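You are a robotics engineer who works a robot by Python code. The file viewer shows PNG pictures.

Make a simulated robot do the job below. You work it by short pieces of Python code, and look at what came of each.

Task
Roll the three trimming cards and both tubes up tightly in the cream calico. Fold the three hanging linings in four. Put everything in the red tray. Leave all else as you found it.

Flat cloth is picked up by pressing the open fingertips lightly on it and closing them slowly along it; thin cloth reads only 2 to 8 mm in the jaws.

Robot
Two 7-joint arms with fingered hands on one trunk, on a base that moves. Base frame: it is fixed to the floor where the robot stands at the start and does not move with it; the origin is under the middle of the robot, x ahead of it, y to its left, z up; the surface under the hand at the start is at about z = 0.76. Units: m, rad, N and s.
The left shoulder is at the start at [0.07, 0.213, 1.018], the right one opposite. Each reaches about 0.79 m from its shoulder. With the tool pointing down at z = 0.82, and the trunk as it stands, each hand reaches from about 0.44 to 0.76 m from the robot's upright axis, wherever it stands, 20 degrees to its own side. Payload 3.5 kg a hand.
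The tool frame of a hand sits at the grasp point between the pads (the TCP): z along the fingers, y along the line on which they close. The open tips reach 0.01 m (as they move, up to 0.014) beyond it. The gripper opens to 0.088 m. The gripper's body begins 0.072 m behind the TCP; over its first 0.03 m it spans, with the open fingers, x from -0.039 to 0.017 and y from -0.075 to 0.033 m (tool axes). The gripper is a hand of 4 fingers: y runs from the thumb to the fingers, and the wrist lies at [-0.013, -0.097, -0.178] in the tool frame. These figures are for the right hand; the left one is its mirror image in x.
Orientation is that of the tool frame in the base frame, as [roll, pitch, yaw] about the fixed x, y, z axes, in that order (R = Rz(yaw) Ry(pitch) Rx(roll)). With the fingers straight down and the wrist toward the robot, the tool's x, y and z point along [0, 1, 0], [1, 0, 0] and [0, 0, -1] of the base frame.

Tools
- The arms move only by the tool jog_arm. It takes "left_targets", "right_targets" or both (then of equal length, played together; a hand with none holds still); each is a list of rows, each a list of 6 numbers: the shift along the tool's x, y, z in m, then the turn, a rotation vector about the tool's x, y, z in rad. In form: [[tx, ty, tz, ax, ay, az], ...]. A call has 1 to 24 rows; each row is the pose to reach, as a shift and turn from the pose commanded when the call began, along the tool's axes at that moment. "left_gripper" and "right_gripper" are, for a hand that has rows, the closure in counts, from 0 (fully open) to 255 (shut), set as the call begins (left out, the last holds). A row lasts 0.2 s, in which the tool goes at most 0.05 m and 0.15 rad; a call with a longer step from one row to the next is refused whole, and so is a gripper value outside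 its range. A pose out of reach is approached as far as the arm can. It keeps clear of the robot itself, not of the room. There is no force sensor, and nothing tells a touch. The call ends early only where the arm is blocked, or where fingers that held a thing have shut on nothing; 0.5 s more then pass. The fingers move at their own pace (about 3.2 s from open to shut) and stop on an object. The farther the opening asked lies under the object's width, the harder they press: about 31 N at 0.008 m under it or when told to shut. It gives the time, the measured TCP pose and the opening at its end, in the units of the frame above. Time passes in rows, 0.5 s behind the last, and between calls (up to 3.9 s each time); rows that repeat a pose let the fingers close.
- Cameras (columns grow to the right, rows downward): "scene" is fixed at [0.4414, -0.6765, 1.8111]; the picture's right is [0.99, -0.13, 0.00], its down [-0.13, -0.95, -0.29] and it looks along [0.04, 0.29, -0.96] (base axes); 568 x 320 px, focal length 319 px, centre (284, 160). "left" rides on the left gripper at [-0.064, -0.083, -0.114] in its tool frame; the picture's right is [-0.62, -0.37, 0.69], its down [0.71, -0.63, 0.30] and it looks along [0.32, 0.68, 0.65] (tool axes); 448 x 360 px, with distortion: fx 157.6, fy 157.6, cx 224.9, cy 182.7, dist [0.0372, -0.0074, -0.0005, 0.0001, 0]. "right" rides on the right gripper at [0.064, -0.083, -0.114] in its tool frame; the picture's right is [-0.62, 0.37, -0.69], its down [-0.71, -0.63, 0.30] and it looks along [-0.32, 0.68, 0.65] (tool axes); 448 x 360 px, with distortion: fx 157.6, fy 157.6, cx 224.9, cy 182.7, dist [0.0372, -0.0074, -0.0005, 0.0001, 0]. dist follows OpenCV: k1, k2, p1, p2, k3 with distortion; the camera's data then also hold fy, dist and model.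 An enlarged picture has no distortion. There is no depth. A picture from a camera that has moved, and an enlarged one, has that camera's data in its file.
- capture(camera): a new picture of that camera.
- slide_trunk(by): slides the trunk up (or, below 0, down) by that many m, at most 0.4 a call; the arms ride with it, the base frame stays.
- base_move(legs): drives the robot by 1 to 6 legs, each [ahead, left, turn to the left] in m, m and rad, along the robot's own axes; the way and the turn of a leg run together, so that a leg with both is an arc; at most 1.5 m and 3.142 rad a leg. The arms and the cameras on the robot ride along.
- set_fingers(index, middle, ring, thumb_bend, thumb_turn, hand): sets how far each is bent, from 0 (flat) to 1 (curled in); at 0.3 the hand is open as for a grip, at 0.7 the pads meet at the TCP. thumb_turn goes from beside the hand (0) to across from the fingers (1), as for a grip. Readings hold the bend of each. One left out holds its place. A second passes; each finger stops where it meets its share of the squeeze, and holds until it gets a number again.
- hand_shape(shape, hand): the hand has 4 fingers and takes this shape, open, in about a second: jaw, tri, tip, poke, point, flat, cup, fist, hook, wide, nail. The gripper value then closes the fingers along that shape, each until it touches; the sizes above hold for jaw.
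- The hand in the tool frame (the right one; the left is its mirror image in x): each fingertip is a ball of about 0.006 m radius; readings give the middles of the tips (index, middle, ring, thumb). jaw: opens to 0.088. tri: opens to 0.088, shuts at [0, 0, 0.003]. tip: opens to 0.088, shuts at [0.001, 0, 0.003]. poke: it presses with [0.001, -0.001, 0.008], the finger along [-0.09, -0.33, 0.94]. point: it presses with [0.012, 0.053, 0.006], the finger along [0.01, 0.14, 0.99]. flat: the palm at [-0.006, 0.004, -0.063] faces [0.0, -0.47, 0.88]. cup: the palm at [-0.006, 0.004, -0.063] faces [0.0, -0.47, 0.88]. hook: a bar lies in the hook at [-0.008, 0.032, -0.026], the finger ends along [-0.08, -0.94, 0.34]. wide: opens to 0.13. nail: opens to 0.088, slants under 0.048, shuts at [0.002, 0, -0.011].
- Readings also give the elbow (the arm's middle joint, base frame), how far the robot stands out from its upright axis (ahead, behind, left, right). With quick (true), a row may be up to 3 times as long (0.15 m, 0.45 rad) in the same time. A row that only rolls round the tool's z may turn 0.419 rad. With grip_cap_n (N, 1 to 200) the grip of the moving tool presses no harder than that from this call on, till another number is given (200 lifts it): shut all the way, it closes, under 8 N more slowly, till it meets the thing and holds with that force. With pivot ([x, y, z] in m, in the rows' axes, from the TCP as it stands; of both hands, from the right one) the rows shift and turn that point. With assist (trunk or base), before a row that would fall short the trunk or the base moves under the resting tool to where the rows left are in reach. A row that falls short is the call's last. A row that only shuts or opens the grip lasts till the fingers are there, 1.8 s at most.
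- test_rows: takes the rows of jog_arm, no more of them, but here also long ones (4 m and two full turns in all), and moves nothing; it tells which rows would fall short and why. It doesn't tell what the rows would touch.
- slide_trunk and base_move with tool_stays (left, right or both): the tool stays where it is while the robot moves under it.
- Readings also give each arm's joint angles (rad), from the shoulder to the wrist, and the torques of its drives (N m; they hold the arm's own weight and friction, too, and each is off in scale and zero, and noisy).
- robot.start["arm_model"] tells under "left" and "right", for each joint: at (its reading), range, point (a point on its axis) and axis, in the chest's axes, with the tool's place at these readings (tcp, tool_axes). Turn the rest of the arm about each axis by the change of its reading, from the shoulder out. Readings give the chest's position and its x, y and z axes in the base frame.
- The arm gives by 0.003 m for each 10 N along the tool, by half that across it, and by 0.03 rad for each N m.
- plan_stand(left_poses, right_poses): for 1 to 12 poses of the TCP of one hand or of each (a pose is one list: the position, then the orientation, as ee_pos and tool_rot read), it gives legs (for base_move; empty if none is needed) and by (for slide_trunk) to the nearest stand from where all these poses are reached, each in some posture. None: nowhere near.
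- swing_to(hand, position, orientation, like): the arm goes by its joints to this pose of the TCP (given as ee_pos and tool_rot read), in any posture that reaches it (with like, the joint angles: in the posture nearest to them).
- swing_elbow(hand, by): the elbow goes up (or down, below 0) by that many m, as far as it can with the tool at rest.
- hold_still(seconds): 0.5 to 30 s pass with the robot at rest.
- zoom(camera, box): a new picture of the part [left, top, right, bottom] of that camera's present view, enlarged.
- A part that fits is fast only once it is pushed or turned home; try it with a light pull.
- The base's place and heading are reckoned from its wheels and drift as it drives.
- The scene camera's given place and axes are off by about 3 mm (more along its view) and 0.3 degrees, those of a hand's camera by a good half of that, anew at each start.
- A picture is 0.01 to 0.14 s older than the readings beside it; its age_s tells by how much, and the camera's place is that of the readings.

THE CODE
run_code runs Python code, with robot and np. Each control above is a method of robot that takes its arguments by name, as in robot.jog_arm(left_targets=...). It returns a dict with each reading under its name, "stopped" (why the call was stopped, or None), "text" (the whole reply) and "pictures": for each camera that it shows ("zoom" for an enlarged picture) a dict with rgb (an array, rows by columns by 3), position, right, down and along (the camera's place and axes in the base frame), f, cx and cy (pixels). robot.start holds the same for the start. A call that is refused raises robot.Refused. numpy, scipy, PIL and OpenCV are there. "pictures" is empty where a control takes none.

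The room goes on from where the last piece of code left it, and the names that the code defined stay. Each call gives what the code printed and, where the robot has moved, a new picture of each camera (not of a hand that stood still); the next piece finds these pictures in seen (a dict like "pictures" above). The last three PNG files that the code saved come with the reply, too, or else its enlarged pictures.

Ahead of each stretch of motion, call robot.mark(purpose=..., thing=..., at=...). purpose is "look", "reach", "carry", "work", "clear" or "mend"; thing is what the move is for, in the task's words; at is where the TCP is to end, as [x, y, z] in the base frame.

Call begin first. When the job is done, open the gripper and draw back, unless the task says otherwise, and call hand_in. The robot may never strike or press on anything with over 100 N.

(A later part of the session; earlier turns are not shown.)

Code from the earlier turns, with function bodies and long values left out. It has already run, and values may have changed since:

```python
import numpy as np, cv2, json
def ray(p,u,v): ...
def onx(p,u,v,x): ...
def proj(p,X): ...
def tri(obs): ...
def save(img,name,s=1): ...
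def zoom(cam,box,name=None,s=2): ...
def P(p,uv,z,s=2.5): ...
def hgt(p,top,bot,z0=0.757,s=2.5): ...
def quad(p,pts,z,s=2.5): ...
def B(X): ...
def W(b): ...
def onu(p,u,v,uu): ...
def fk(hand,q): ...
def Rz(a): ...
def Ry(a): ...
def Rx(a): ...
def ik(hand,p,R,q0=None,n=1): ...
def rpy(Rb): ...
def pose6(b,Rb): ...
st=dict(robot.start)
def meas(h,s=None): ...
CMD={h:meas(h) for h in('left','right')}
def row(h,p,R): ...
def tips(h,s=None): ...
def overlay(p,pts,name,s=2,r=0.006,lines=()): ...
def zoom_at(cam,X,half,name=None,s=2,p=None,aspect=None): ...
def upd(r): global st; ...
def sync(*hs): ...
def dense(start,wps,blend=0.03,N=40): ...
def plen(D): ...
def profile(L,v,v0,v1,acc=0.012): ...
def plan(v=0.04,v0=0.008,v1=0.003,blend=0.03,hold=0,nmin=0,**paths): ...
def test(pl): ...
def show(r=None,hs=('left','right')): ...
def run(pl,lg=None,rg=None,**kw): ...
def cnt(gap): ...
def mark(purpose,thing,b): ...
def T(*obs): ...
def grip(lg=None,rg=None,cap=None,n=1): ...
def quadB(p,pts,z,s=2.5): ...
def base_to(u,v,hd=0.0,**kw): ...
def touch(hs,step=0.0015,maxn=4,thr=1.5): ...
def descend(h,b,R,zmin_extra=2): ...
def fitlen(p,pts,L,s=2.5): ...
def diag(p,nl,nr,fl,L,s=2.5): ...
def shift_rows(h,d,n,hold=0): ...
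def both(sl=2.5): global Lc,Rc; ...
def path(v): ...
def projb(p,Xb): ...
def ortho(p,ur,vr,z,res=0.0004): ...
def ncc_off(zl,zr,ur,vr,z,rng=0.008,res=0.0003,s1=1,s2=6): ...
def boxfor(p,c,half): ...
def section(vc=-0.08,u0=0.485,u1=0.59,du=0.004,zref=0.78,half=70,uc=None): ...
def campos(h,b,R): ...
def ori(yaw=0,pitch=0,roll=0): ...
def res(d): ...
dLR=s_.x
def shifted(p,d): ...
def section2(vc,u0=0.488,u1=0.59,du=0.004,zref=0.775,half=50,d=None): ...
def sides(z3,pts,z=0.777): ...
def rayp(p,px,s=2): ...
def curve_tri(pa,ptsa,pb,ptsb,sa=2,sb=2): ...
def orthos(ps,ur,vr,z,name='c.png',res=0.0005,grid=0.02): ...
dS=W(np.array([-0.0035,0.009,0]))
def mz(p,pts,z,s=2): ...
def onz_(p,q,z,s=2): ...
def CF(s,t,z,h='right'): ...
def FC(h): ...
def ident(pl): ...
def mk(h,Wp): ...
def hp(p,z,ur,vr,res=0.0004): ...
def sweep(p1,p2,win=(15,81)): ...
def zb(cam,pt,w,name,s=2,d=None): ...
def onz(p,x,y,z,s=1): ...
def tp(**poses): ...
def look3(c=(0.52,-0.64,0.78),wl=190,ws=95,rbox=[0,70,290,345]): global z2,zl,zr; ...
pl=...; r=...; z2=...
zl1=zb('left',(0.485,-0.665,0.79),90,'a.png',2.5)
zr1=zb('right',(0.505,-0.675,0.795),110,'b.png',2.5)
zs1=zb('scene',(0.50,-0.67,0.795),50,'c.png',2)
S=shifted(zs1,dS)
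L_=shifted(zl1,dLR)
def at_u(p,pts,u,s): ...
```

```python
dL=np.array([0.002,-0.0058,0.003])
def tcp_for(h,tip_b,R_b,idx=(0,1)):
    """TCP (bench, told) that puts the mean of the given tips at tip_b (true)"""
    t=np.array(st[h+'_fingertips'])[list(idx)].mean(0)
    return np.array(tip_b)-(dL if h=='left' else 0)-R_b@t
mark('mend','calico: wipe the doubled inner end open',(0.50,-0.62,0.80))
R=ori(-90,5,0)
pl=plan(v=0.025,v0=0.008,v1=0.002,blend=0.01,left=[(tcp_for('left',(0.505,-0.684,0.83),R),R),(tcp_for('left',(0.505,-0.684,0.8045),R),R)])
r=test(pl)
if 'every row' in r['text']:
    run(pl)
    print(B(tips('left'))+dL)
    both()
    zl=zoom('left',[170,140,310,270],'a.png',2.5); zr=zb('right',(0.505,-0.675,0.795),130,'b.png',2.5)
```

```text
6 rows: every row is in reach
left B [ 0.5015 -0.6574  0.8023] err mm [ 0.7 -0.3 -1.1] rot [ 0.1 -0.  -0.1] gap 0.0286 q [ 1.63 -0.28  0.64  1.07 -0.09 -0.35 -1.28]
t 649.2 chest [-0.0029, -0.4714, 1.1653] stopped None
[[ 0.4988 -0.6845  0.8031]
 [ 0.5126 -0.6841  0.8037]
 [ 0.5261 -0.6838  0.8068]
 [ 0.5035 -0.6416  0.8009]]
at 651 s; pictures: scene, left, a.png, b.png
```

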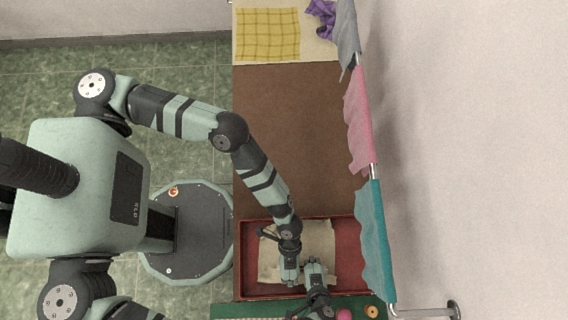

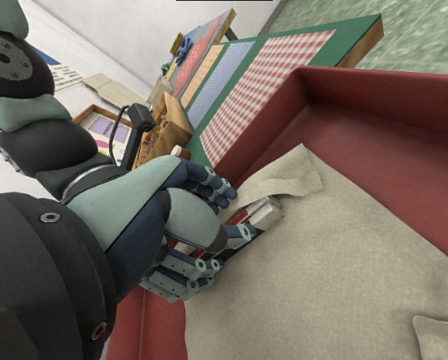

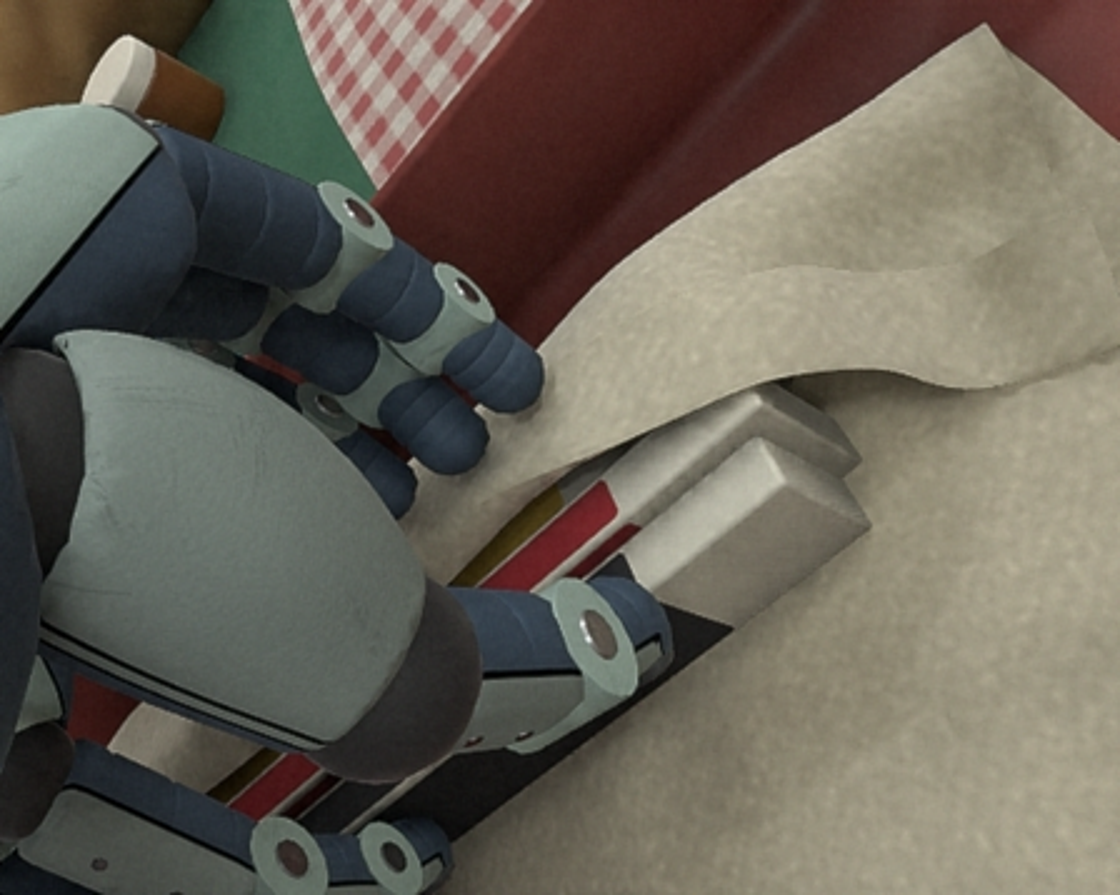

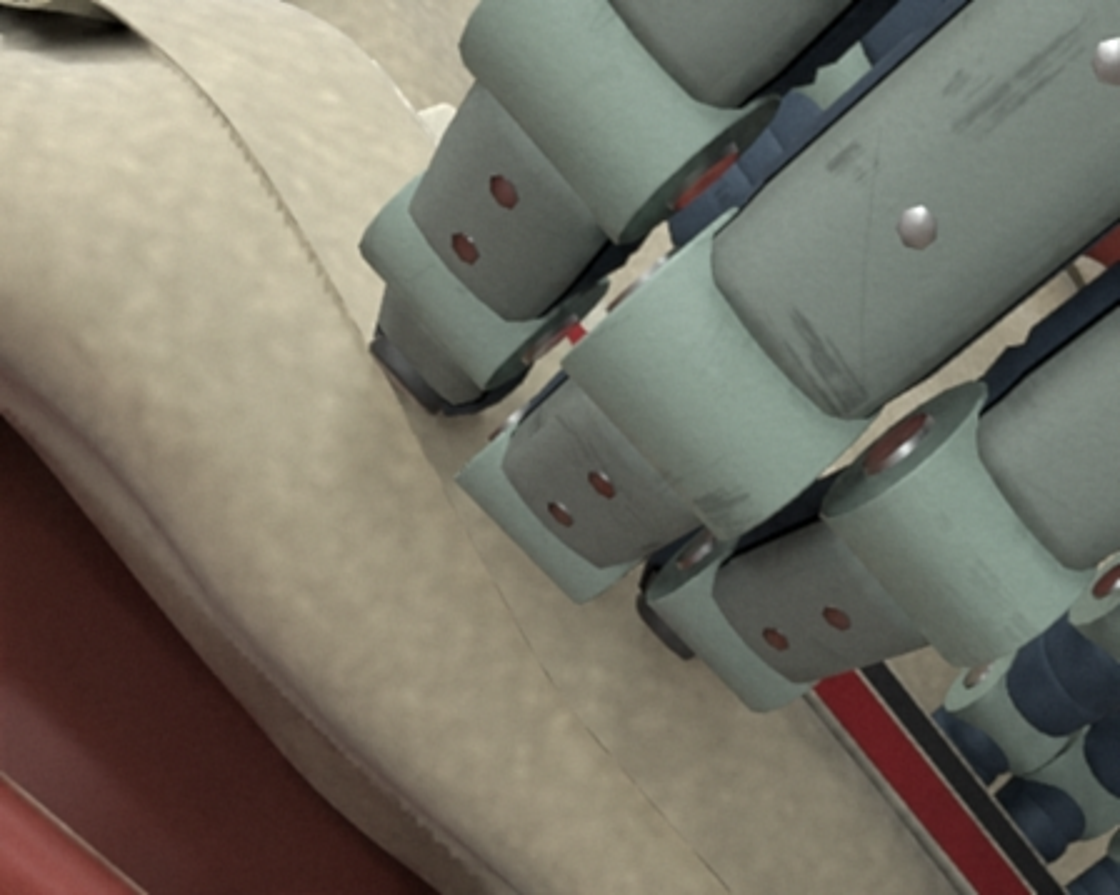

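```python
print(B(tips('left')).round(4)); print(B(tips('right')).round(4))
look3()
```

```text
[[ 0.4968 -0.6787  0.8001]
 [ 0.5106 -0.6783  0.8007]
 [ 0.5241 -0.678   0.8038]
 [ 0.5015 -0.6358  0.7979]]
[[ 0.5633 -0.6498  0.7739]
 [ 0.5784 -0.6494  0.7752]
 [ 0.5914 -0.6512  0.7778]
 [ 0.569  -0.7024  0.772 ]]
at 655 s; pictures: a.png, b.png, c.png
```

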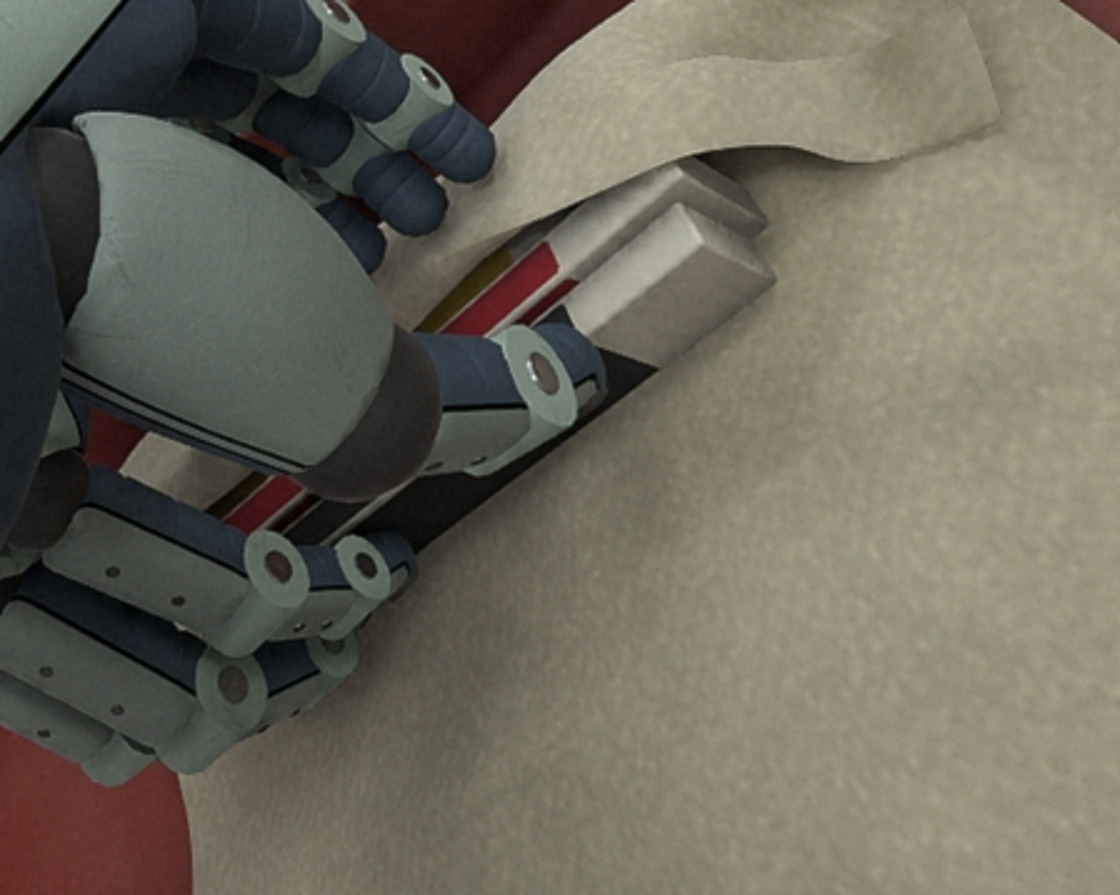

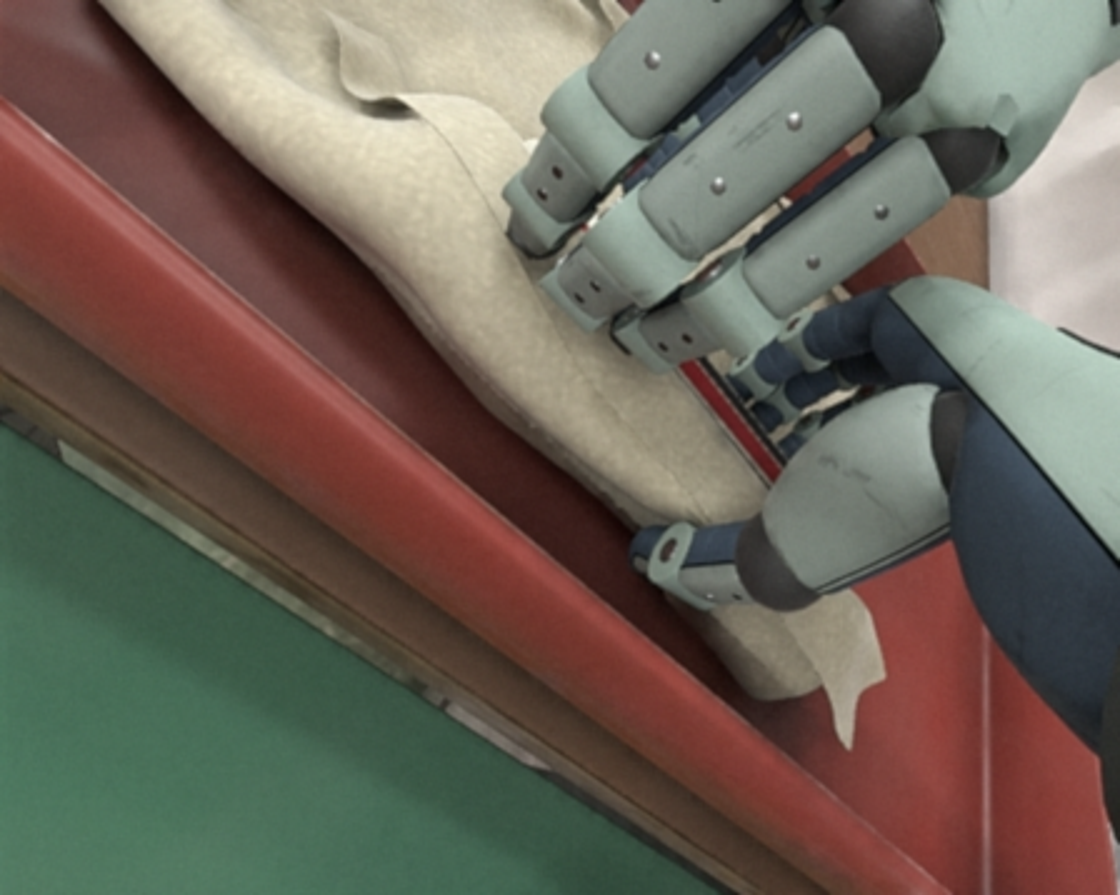

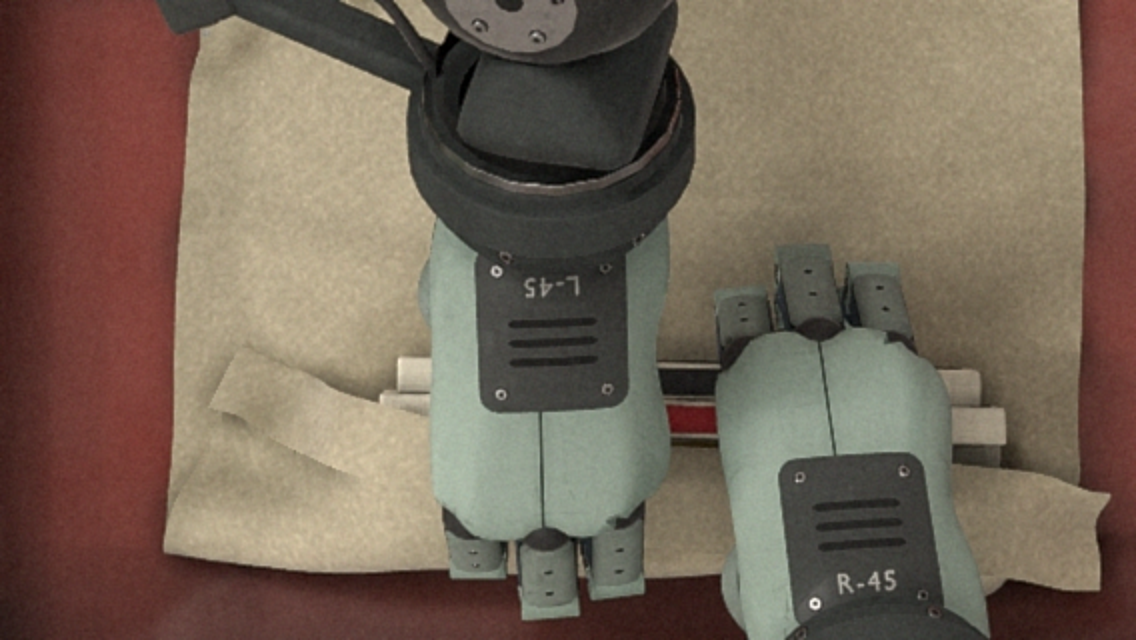

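```python
Rl=ori(-90,5,0)
p1=tcp_for('left',(0.506,-0.676,0.8022),Rl);p2=tcp_for('left',(0.506,-0.664,0.8012),Rl)
print(p1,p2)
mark('work','calico: wipe the inner flap over the cards',p2)
pl=plan(v=0.005,v0=0.003,v1=0.003,blend=0.004,left=[(p1,Rl),(p2,Rl)])
r=run(pl)
print(st['left_fingertips'])
look3()
```

```text
[ 0.5018 -0.6491  0.8011] [ 0.5018 -0.6371  0.8001]
left B [ 0.5028 -0.637   0.7997] err mm [ 1.   0.1 -0.4] rot [ 0.1 -0.  -0.1] gap 0.0286 q [ 1.65 -0.24  0.62  1.14 -0.12 -0.33 -1.3 ]
t 656.6 chest [-0.0029, -0.4712, 1.1653] stopped None
[[-0.0047, 0.0211, 0.004], [0.0091, 0.0207, 0.0034], [0.0226, 0.0206, 0.0003], [0.0, -0.0219, 0.0025]]
at 659 s; pictures: scene, left, a.png, b.png, c.png
```

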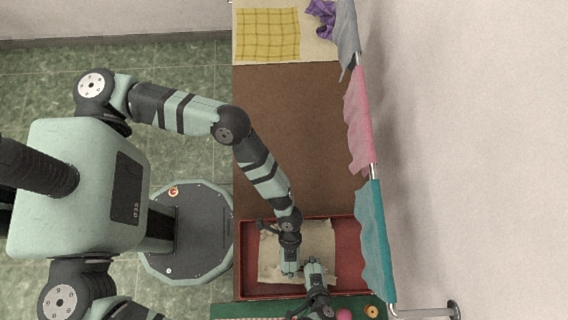

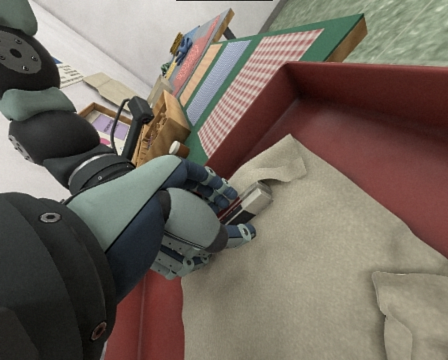

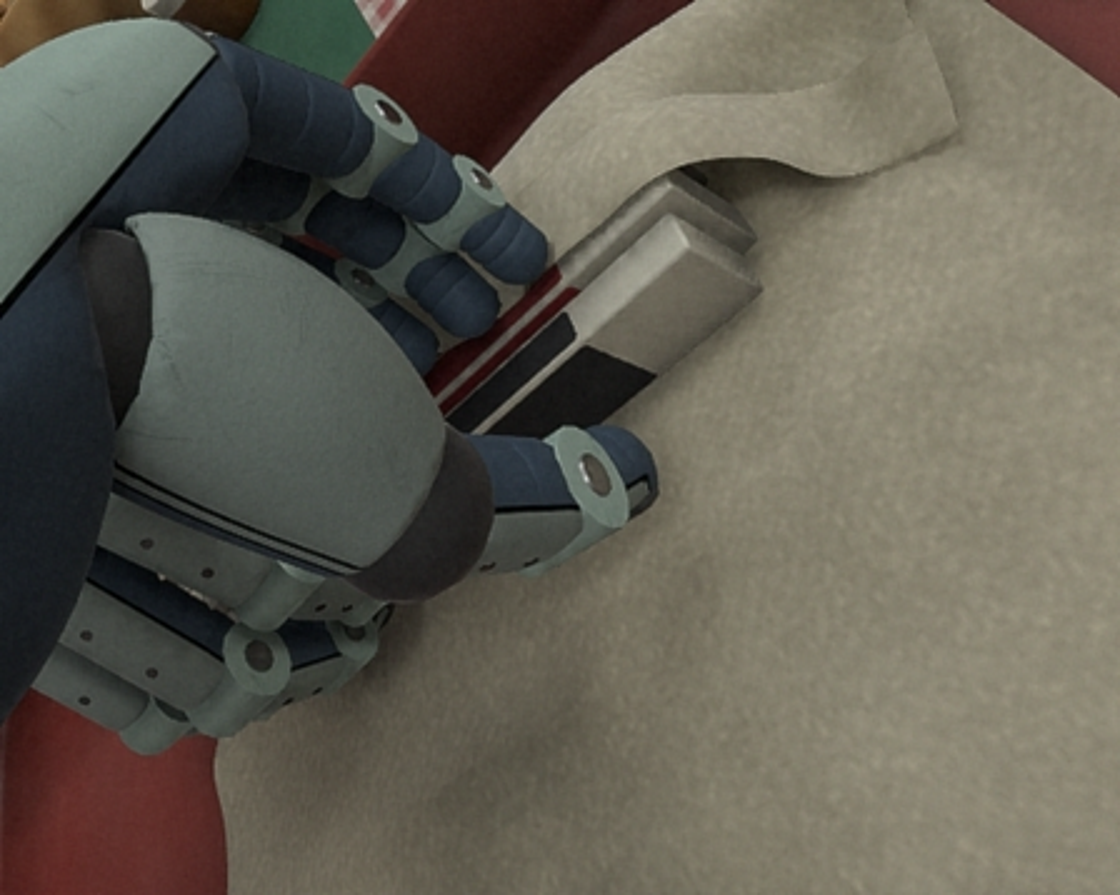

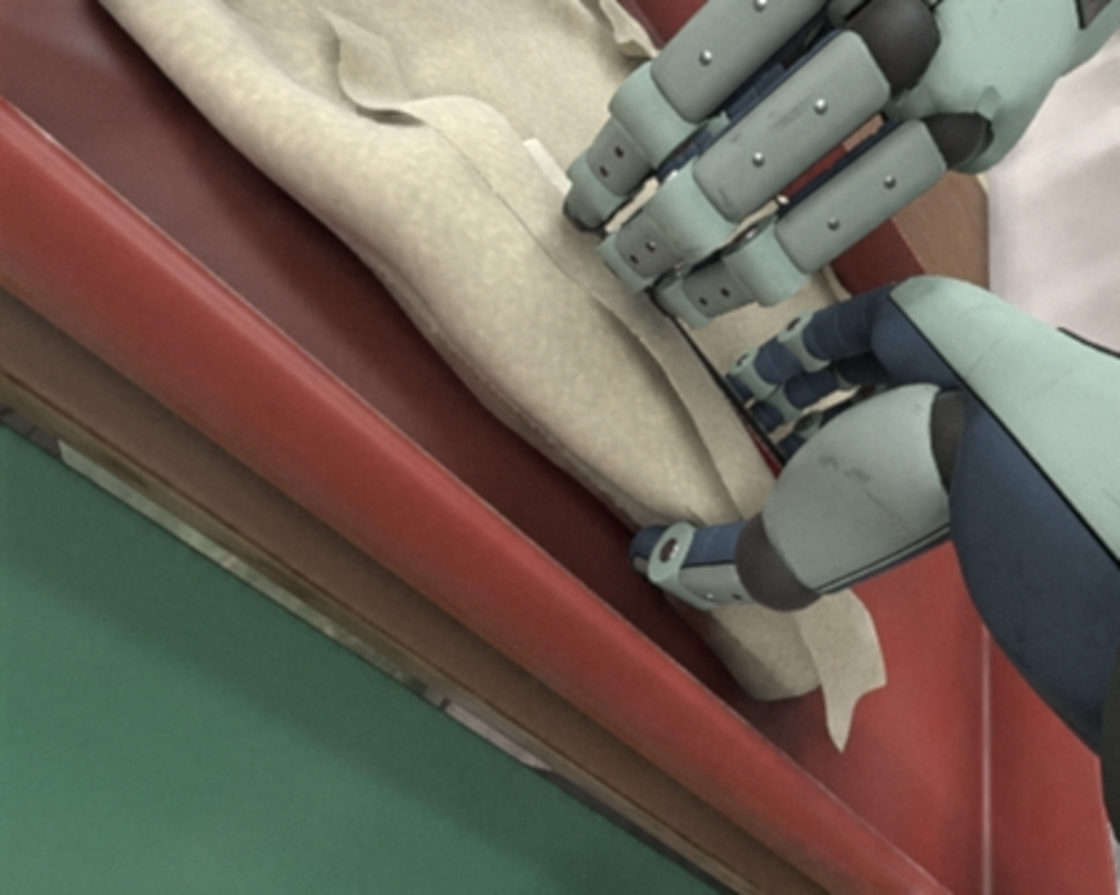

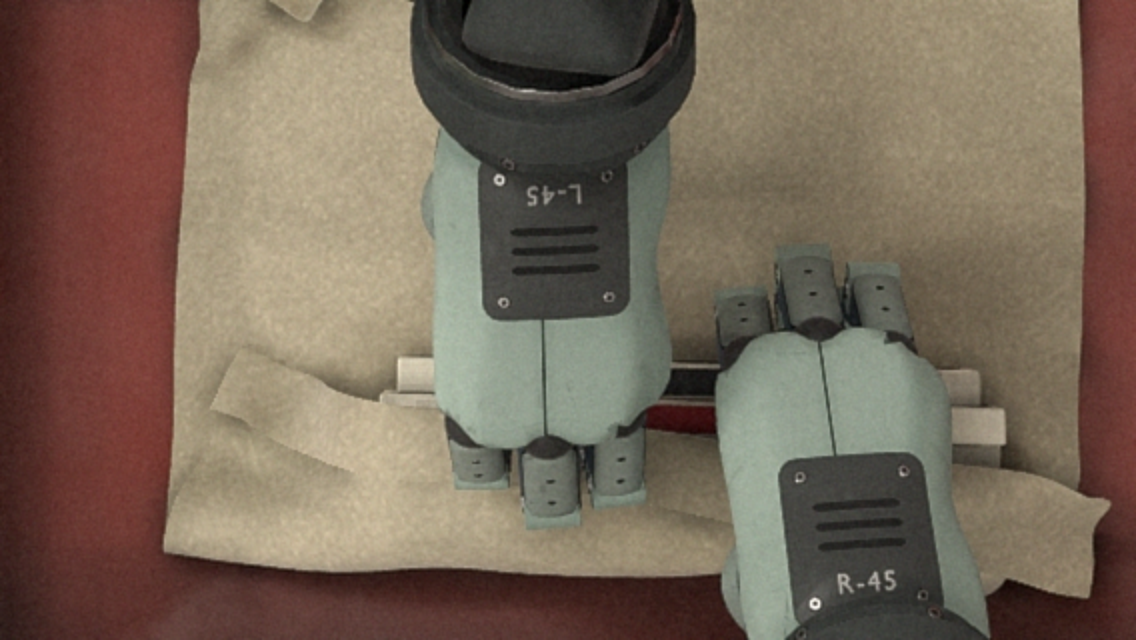

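```python
orthos([shifted(z2,dS),zr],(0.42,0.62),(-0.73,-0.62),0.799,res=0.0003,grid=0.01)
zz=zoom('right',[90,90,230,202],'a.png',2.5)
print(B(tips('left'))+dL)
```

```text
[[ 0.5001 -0.6641  0.8005]
 [ 0.5139 -0.6637  0.8011]
 [ 0.5274 -0.6634  0.8042]
 [ 0.5049 -0.6212  0.7983]]
at 661 s; pictures: c.png, a.png
```

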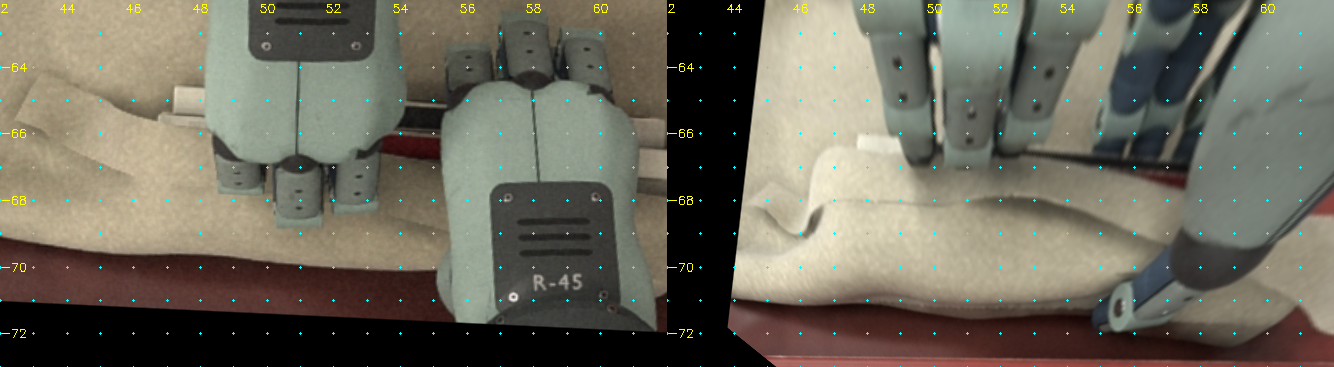

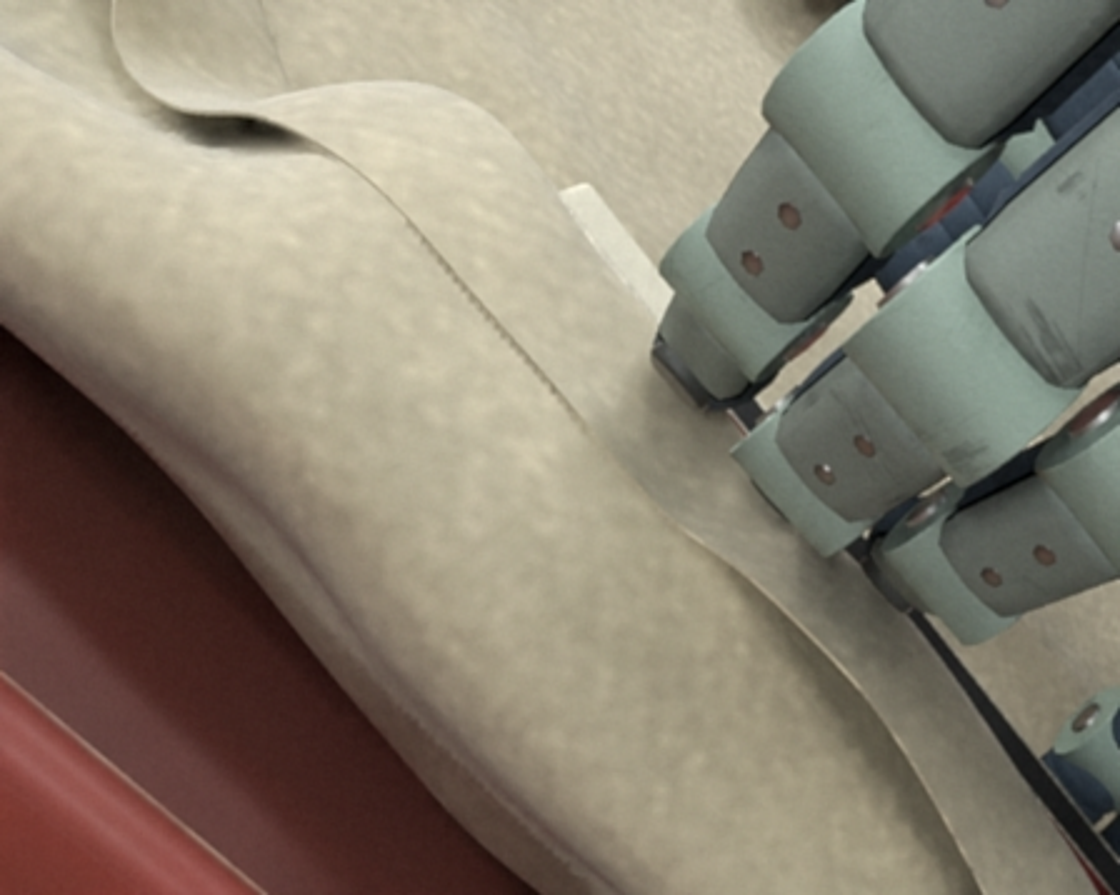

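```python
f=lambda v,z:tcp_for('left',(0.508,v,z),Rl)
mark('work','calico: wipe the inner flap over the cards',f(-0.662,0.798))
pl=plan(v=0.008,v0=0.004,v1=0.002,blend=0.003,left=[(f(-0.668,0.808),Rl),(f(-0.681,0.8085),Rl),(f(-0.681,0.8022),Rl)])
tq0=np.array(st['left_joint torques'])
r=run(pl); print(st['left_fingertips'],(np.array(st['left_joint torques'])-tq0).round(1))
zz=zoom('right',[90,90,230,202],'a.png',2.5)
```

```text
left B [ 0.5048 -0.6538  0.8004] err mm [ 1.   0.3 -0.7] rot [ 0.1 -0.  -0.1] gap 0.0286 q [ 1.62 -0.28  0.62  1.06 -0.1  -0.36 -1.28]
t 662.2 chest [-0.0028, -0.4712, 1.1653] stopped None
[[-0.0047, 0.0211, 0.004], [0.0091, 0.0207, 0.0034], [0.0226, 0.0206, 0.0003], [0.0, -0.0219, 0.0025]] [ 0.  -0.9 -0.1  0.2  0.   0.2  0. ]
at 662 s; pictures: scene, left, a.png
```

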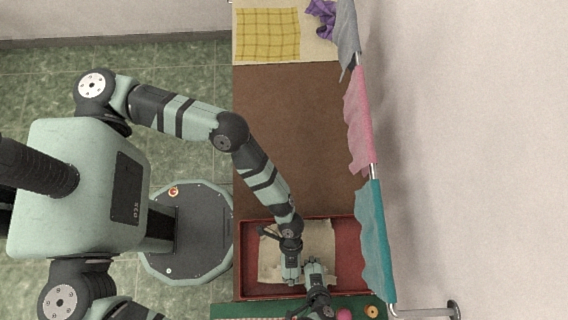

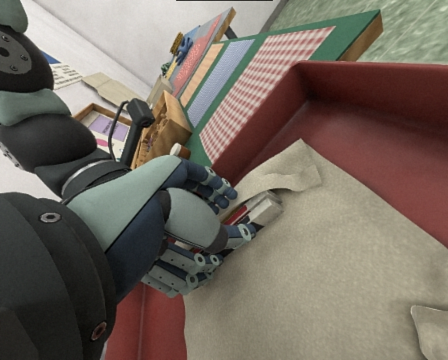

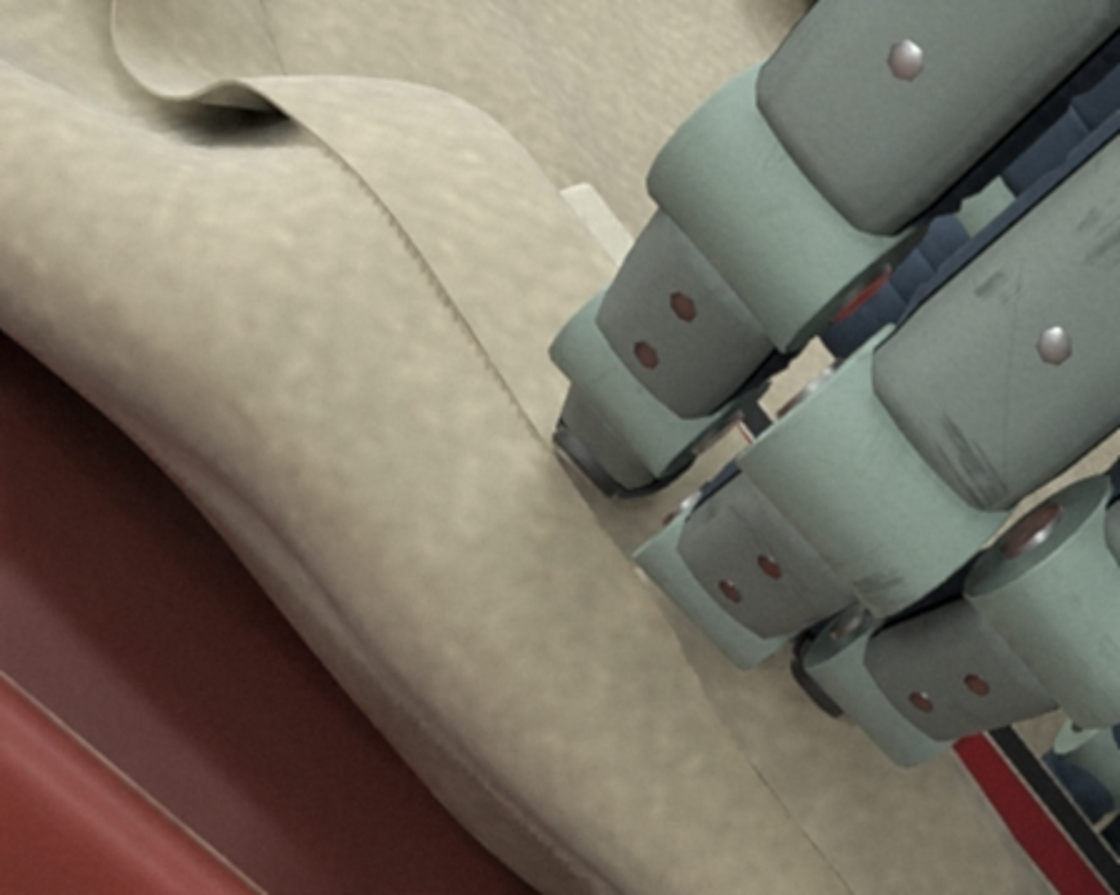

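```python
r=touch(['left'],0.0012,4,thr=1.0)
print(B(tips('left'))+dL)
zz=zoom('right',[90,90,230,202],'a.png',2.5)
Lc=robot.capture(camera='left')['pictures']['left'];zl=zb('left',(0.50,-0.665,0.79),100,'b.png',2.5)
```

```text
left z 0.7994 lag 0.2 dtau [-0.8 -0.2  0.3 -0.6  0.  -0.2 -0. ] [[-0.0047, 0.0211, 0.004], [0.0091, 0.0207, 0.0034], [0.0226, 0.0206, 0.0003], [0.0, -0.0219, 0.0025]]
left z 0.7985 lag 0.5 dtau [-0.4  0.6 -0.1  0.2  0.2 -0.1  0. ] [[-0.0047, 0.0211, 0.004], [0.0093, 0.0202, 0.0025], [0.0226, 0.0206, 0.0003], [0.0, -0.0219, 0.0025]]
left z 0.7978 lag 1.0 dtau [-1.8 -0.  -1.1 -0.2  0.5 -0.1 -0. ] [[-0.0051, 0.021, 0.0027], [0.0093, 0.0202, 0.0025], [0.0226, 0.0206, 0.0003], [0.0, -0.0219, 0.0025]]
[[ 0.5016 -0.6812  0.7999]
 [ 0.516  -0.6804  0.8001]
 [ 0.5293 -0.6807  0.8023]
 [ 0.5068 -0.6385  0.7964]]
at 666 s; pictures: scene, a.png, b.png
```

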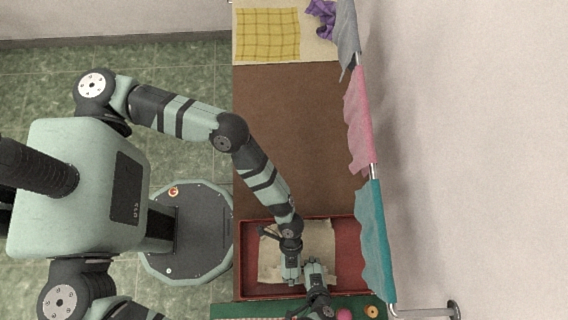

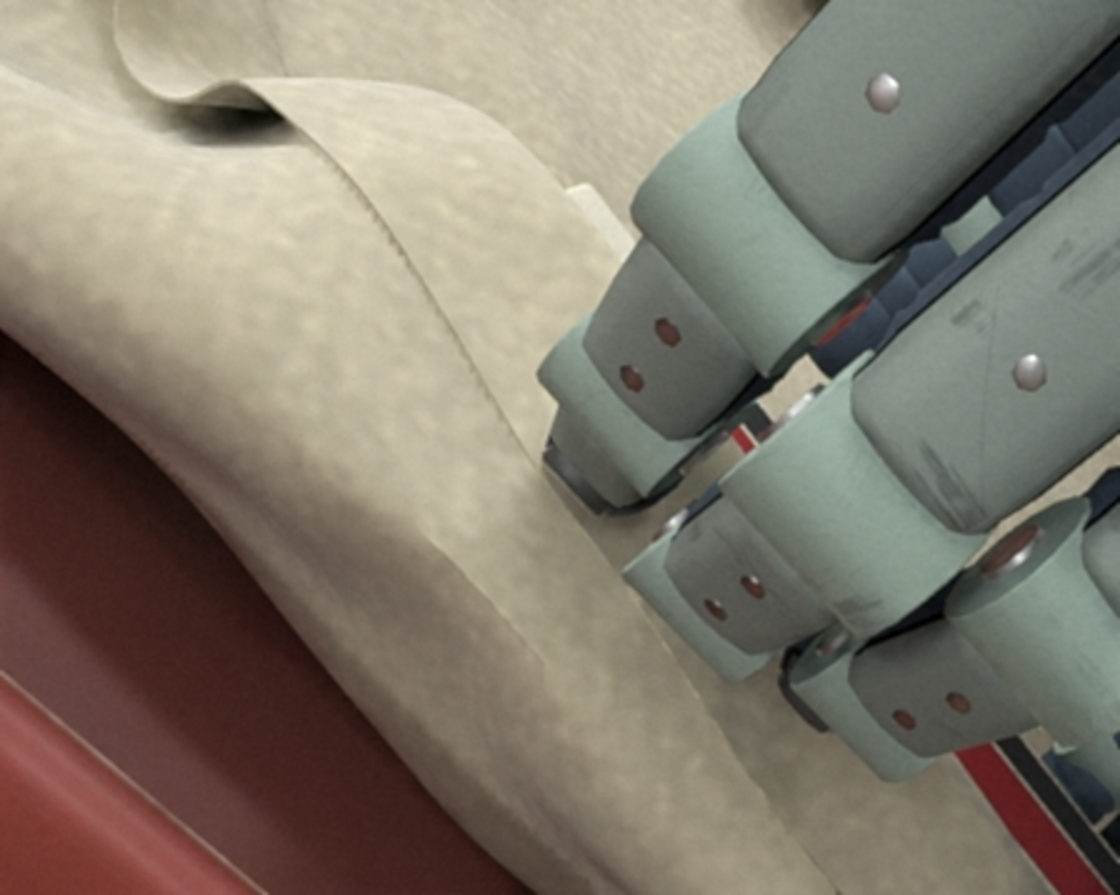

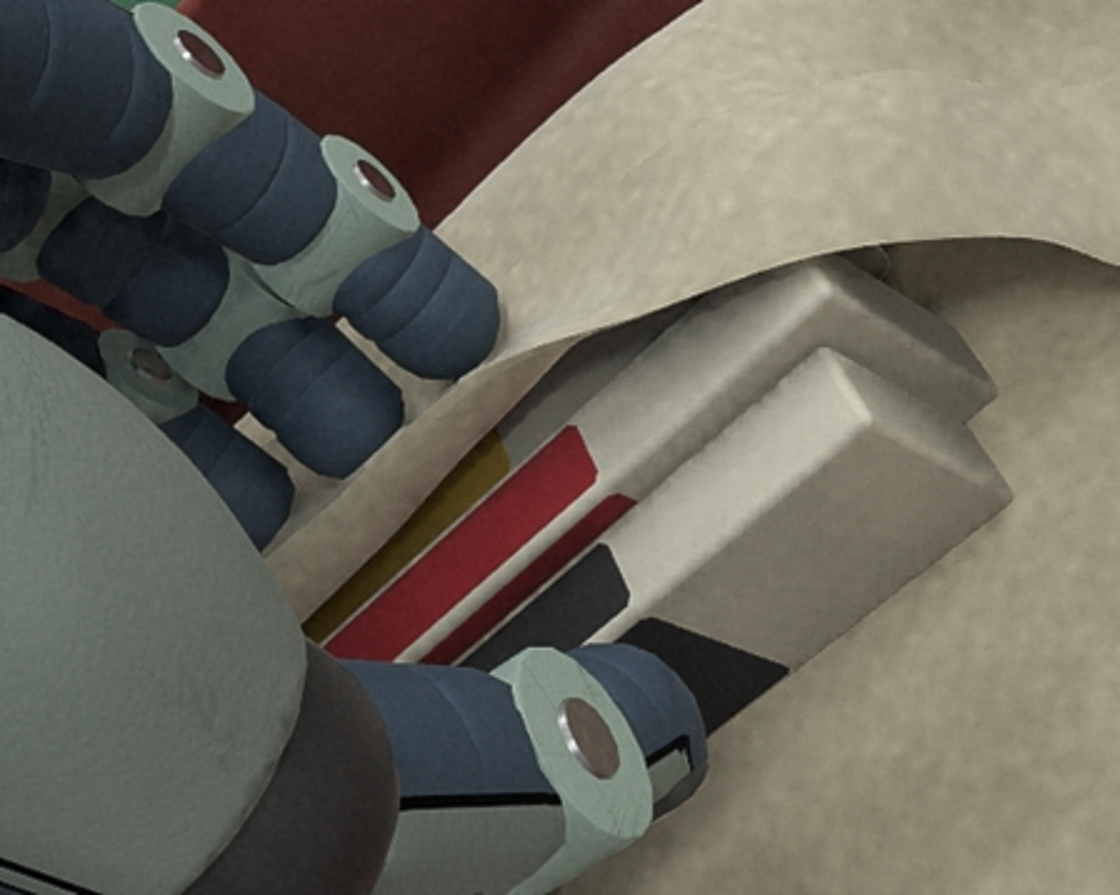

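```python
t0=np.array([[-0.0047, 0.0211, 0.004], [0.0091, 0.0207, 0.0034]]).mean(0)
f=lambda v,z,u=0.508:np.array([u,v,z])-dL-Rl@t0
print(B(CMD['left'][0])+dL+Rl@t0)
pl=plan(v=0.004,v0=0.003,v1=0.002,blend=0.002,left=[(f(-0.676,0.7982),Rl),(f(-0.671,0.7962),Rl),(f(-0.665,0.7968),Rl),(f(-0.660,0.7968),Rl)])
r=run(pl); print(st['left_fingertips'],(np.array(st['left_joint torques'])-tq0).round(1),st['right_fingertips'])
look3(wl=120,rbox=[70,80,250,225])
```

```text
[ 0.508  -0.681   0.7986]
left B [ 0.5054 -0.6337  0.7973] err mm [ 1.6 -0.7  1.6] rot [-0.2 -0.2 -0.1] gap 0.0303 q [ 1.63 -0.22  0.64  1.13 -0.1  -0.34 -1.34]
t 669.8 chest [-0.0031, -0.4707, 1.1646] stopped None
[[-0.0051, 0.021, 0.0027], [0.0093, 0.0202, 0.0025], [0.0226, 0.0206, 0.0003], [0.0, -0.0219, 0.0025]] [-1.1 -0.2 -1.3  0.5  0.9 -0.   0. ] [[0.0053, 0.0243, 0.0041], [-0.0093, 0.0234, 0.0028], [-0.0239, 0.0215, 0.0], [0.0009, -0.0289, 0.0029]]
at 672 s; pictures: scene, left, a.png, b.png, c.png
```

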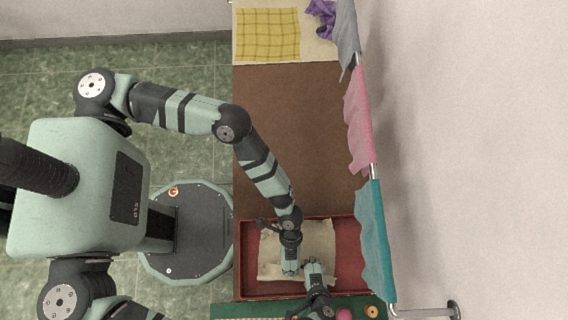

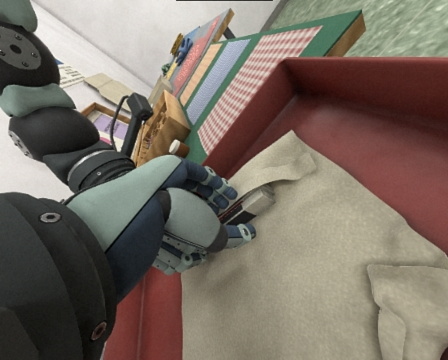

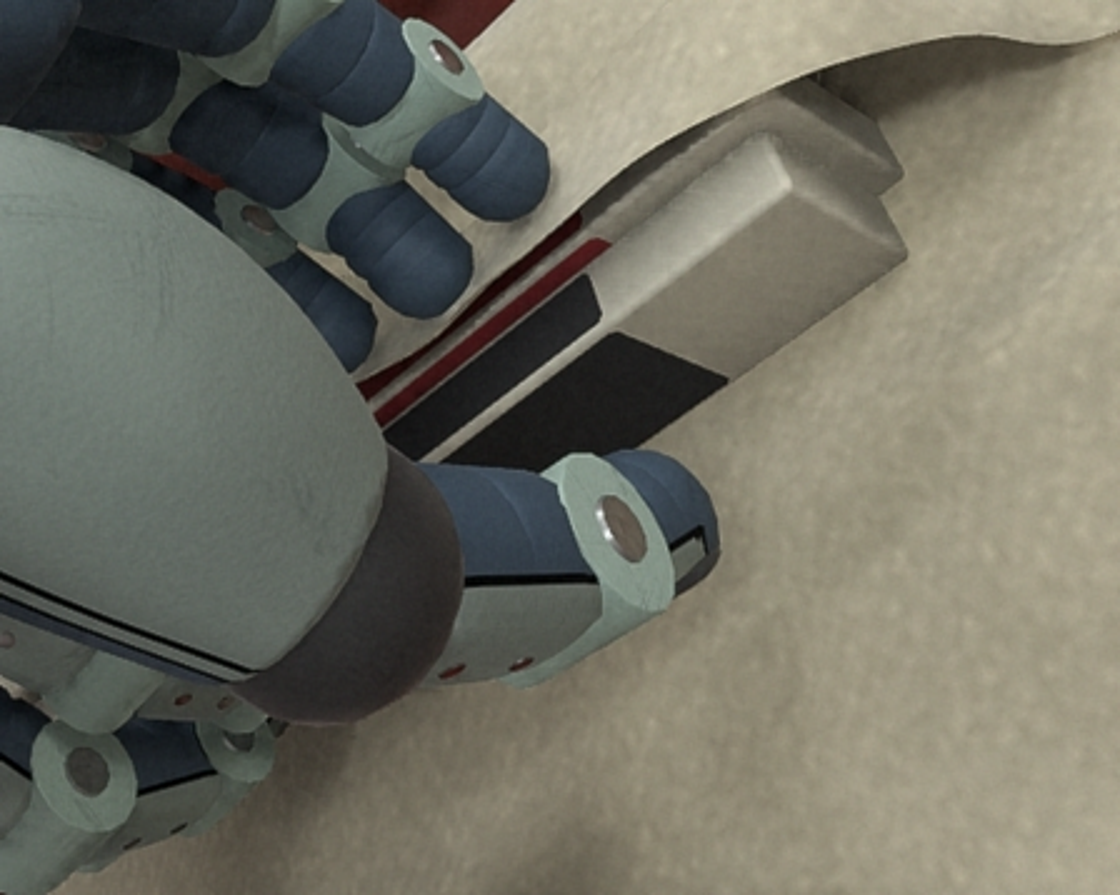

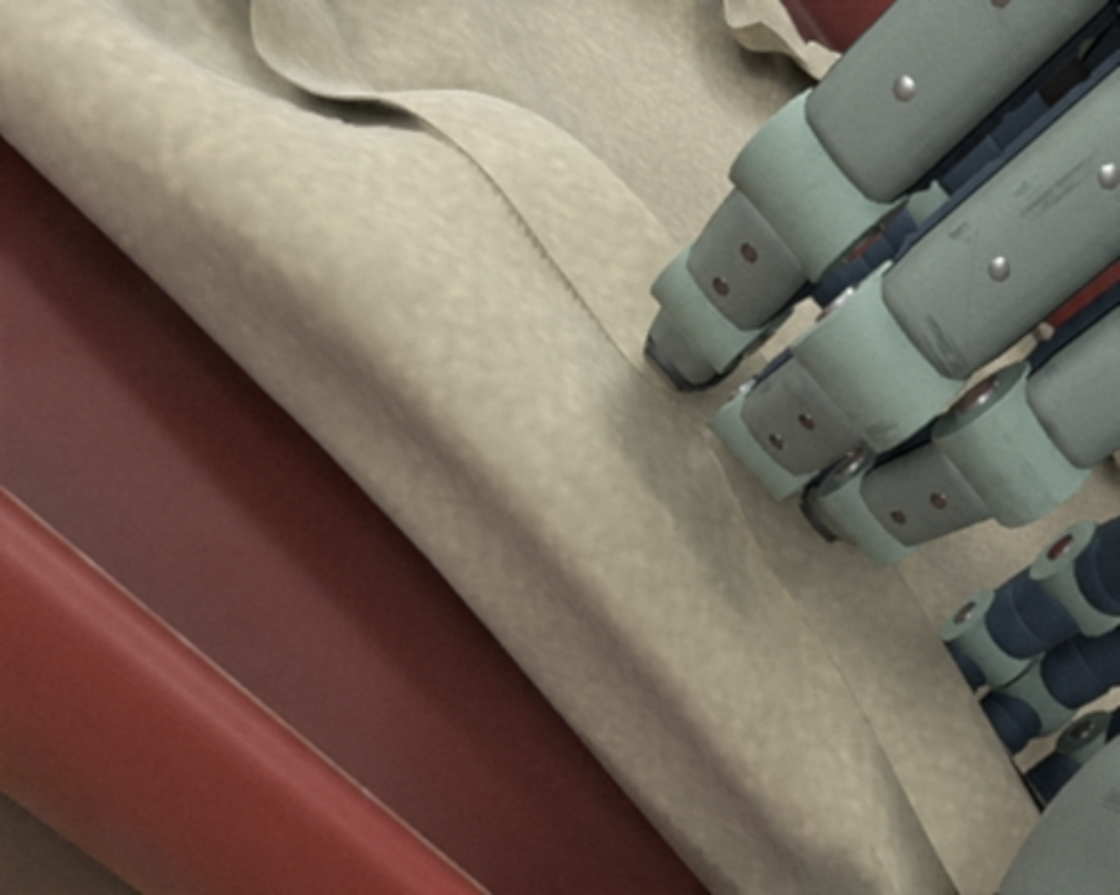

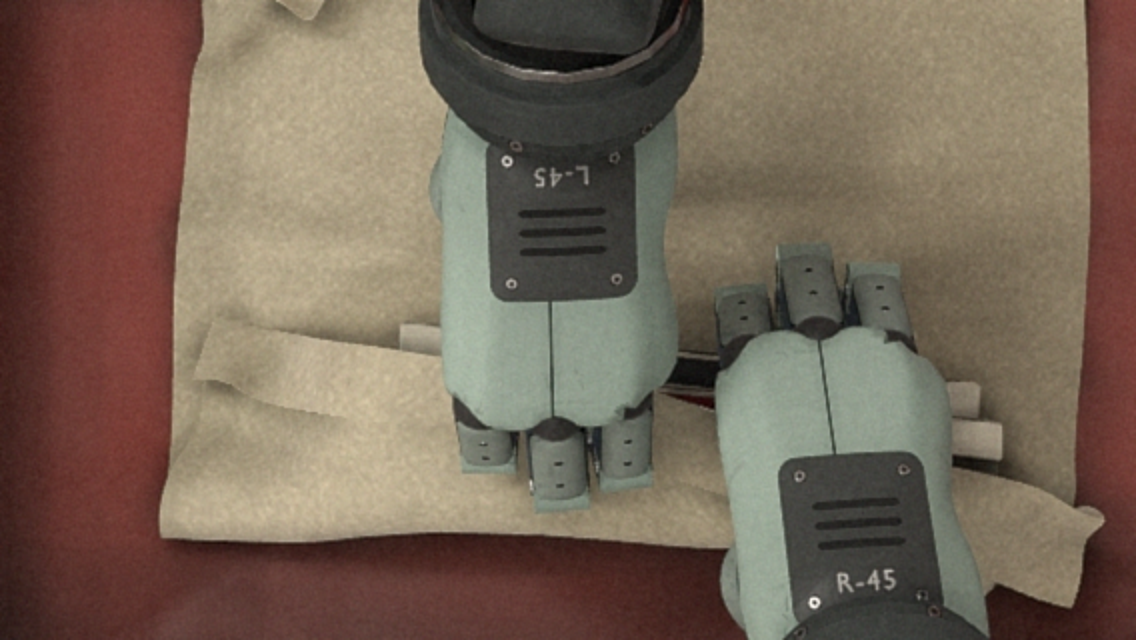

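```python
both(2.5)
z2=zb('scene',(0.53,-0.62,0.77),150,'c.png',2)
za=zoom('left',[250,170,448,329],'a.png',2.5)
zr=zoom('right',[130,0,290,128],'b.png',2.5)
```

```text
at 677 s; pictures: c.png, a.png, b.png
```

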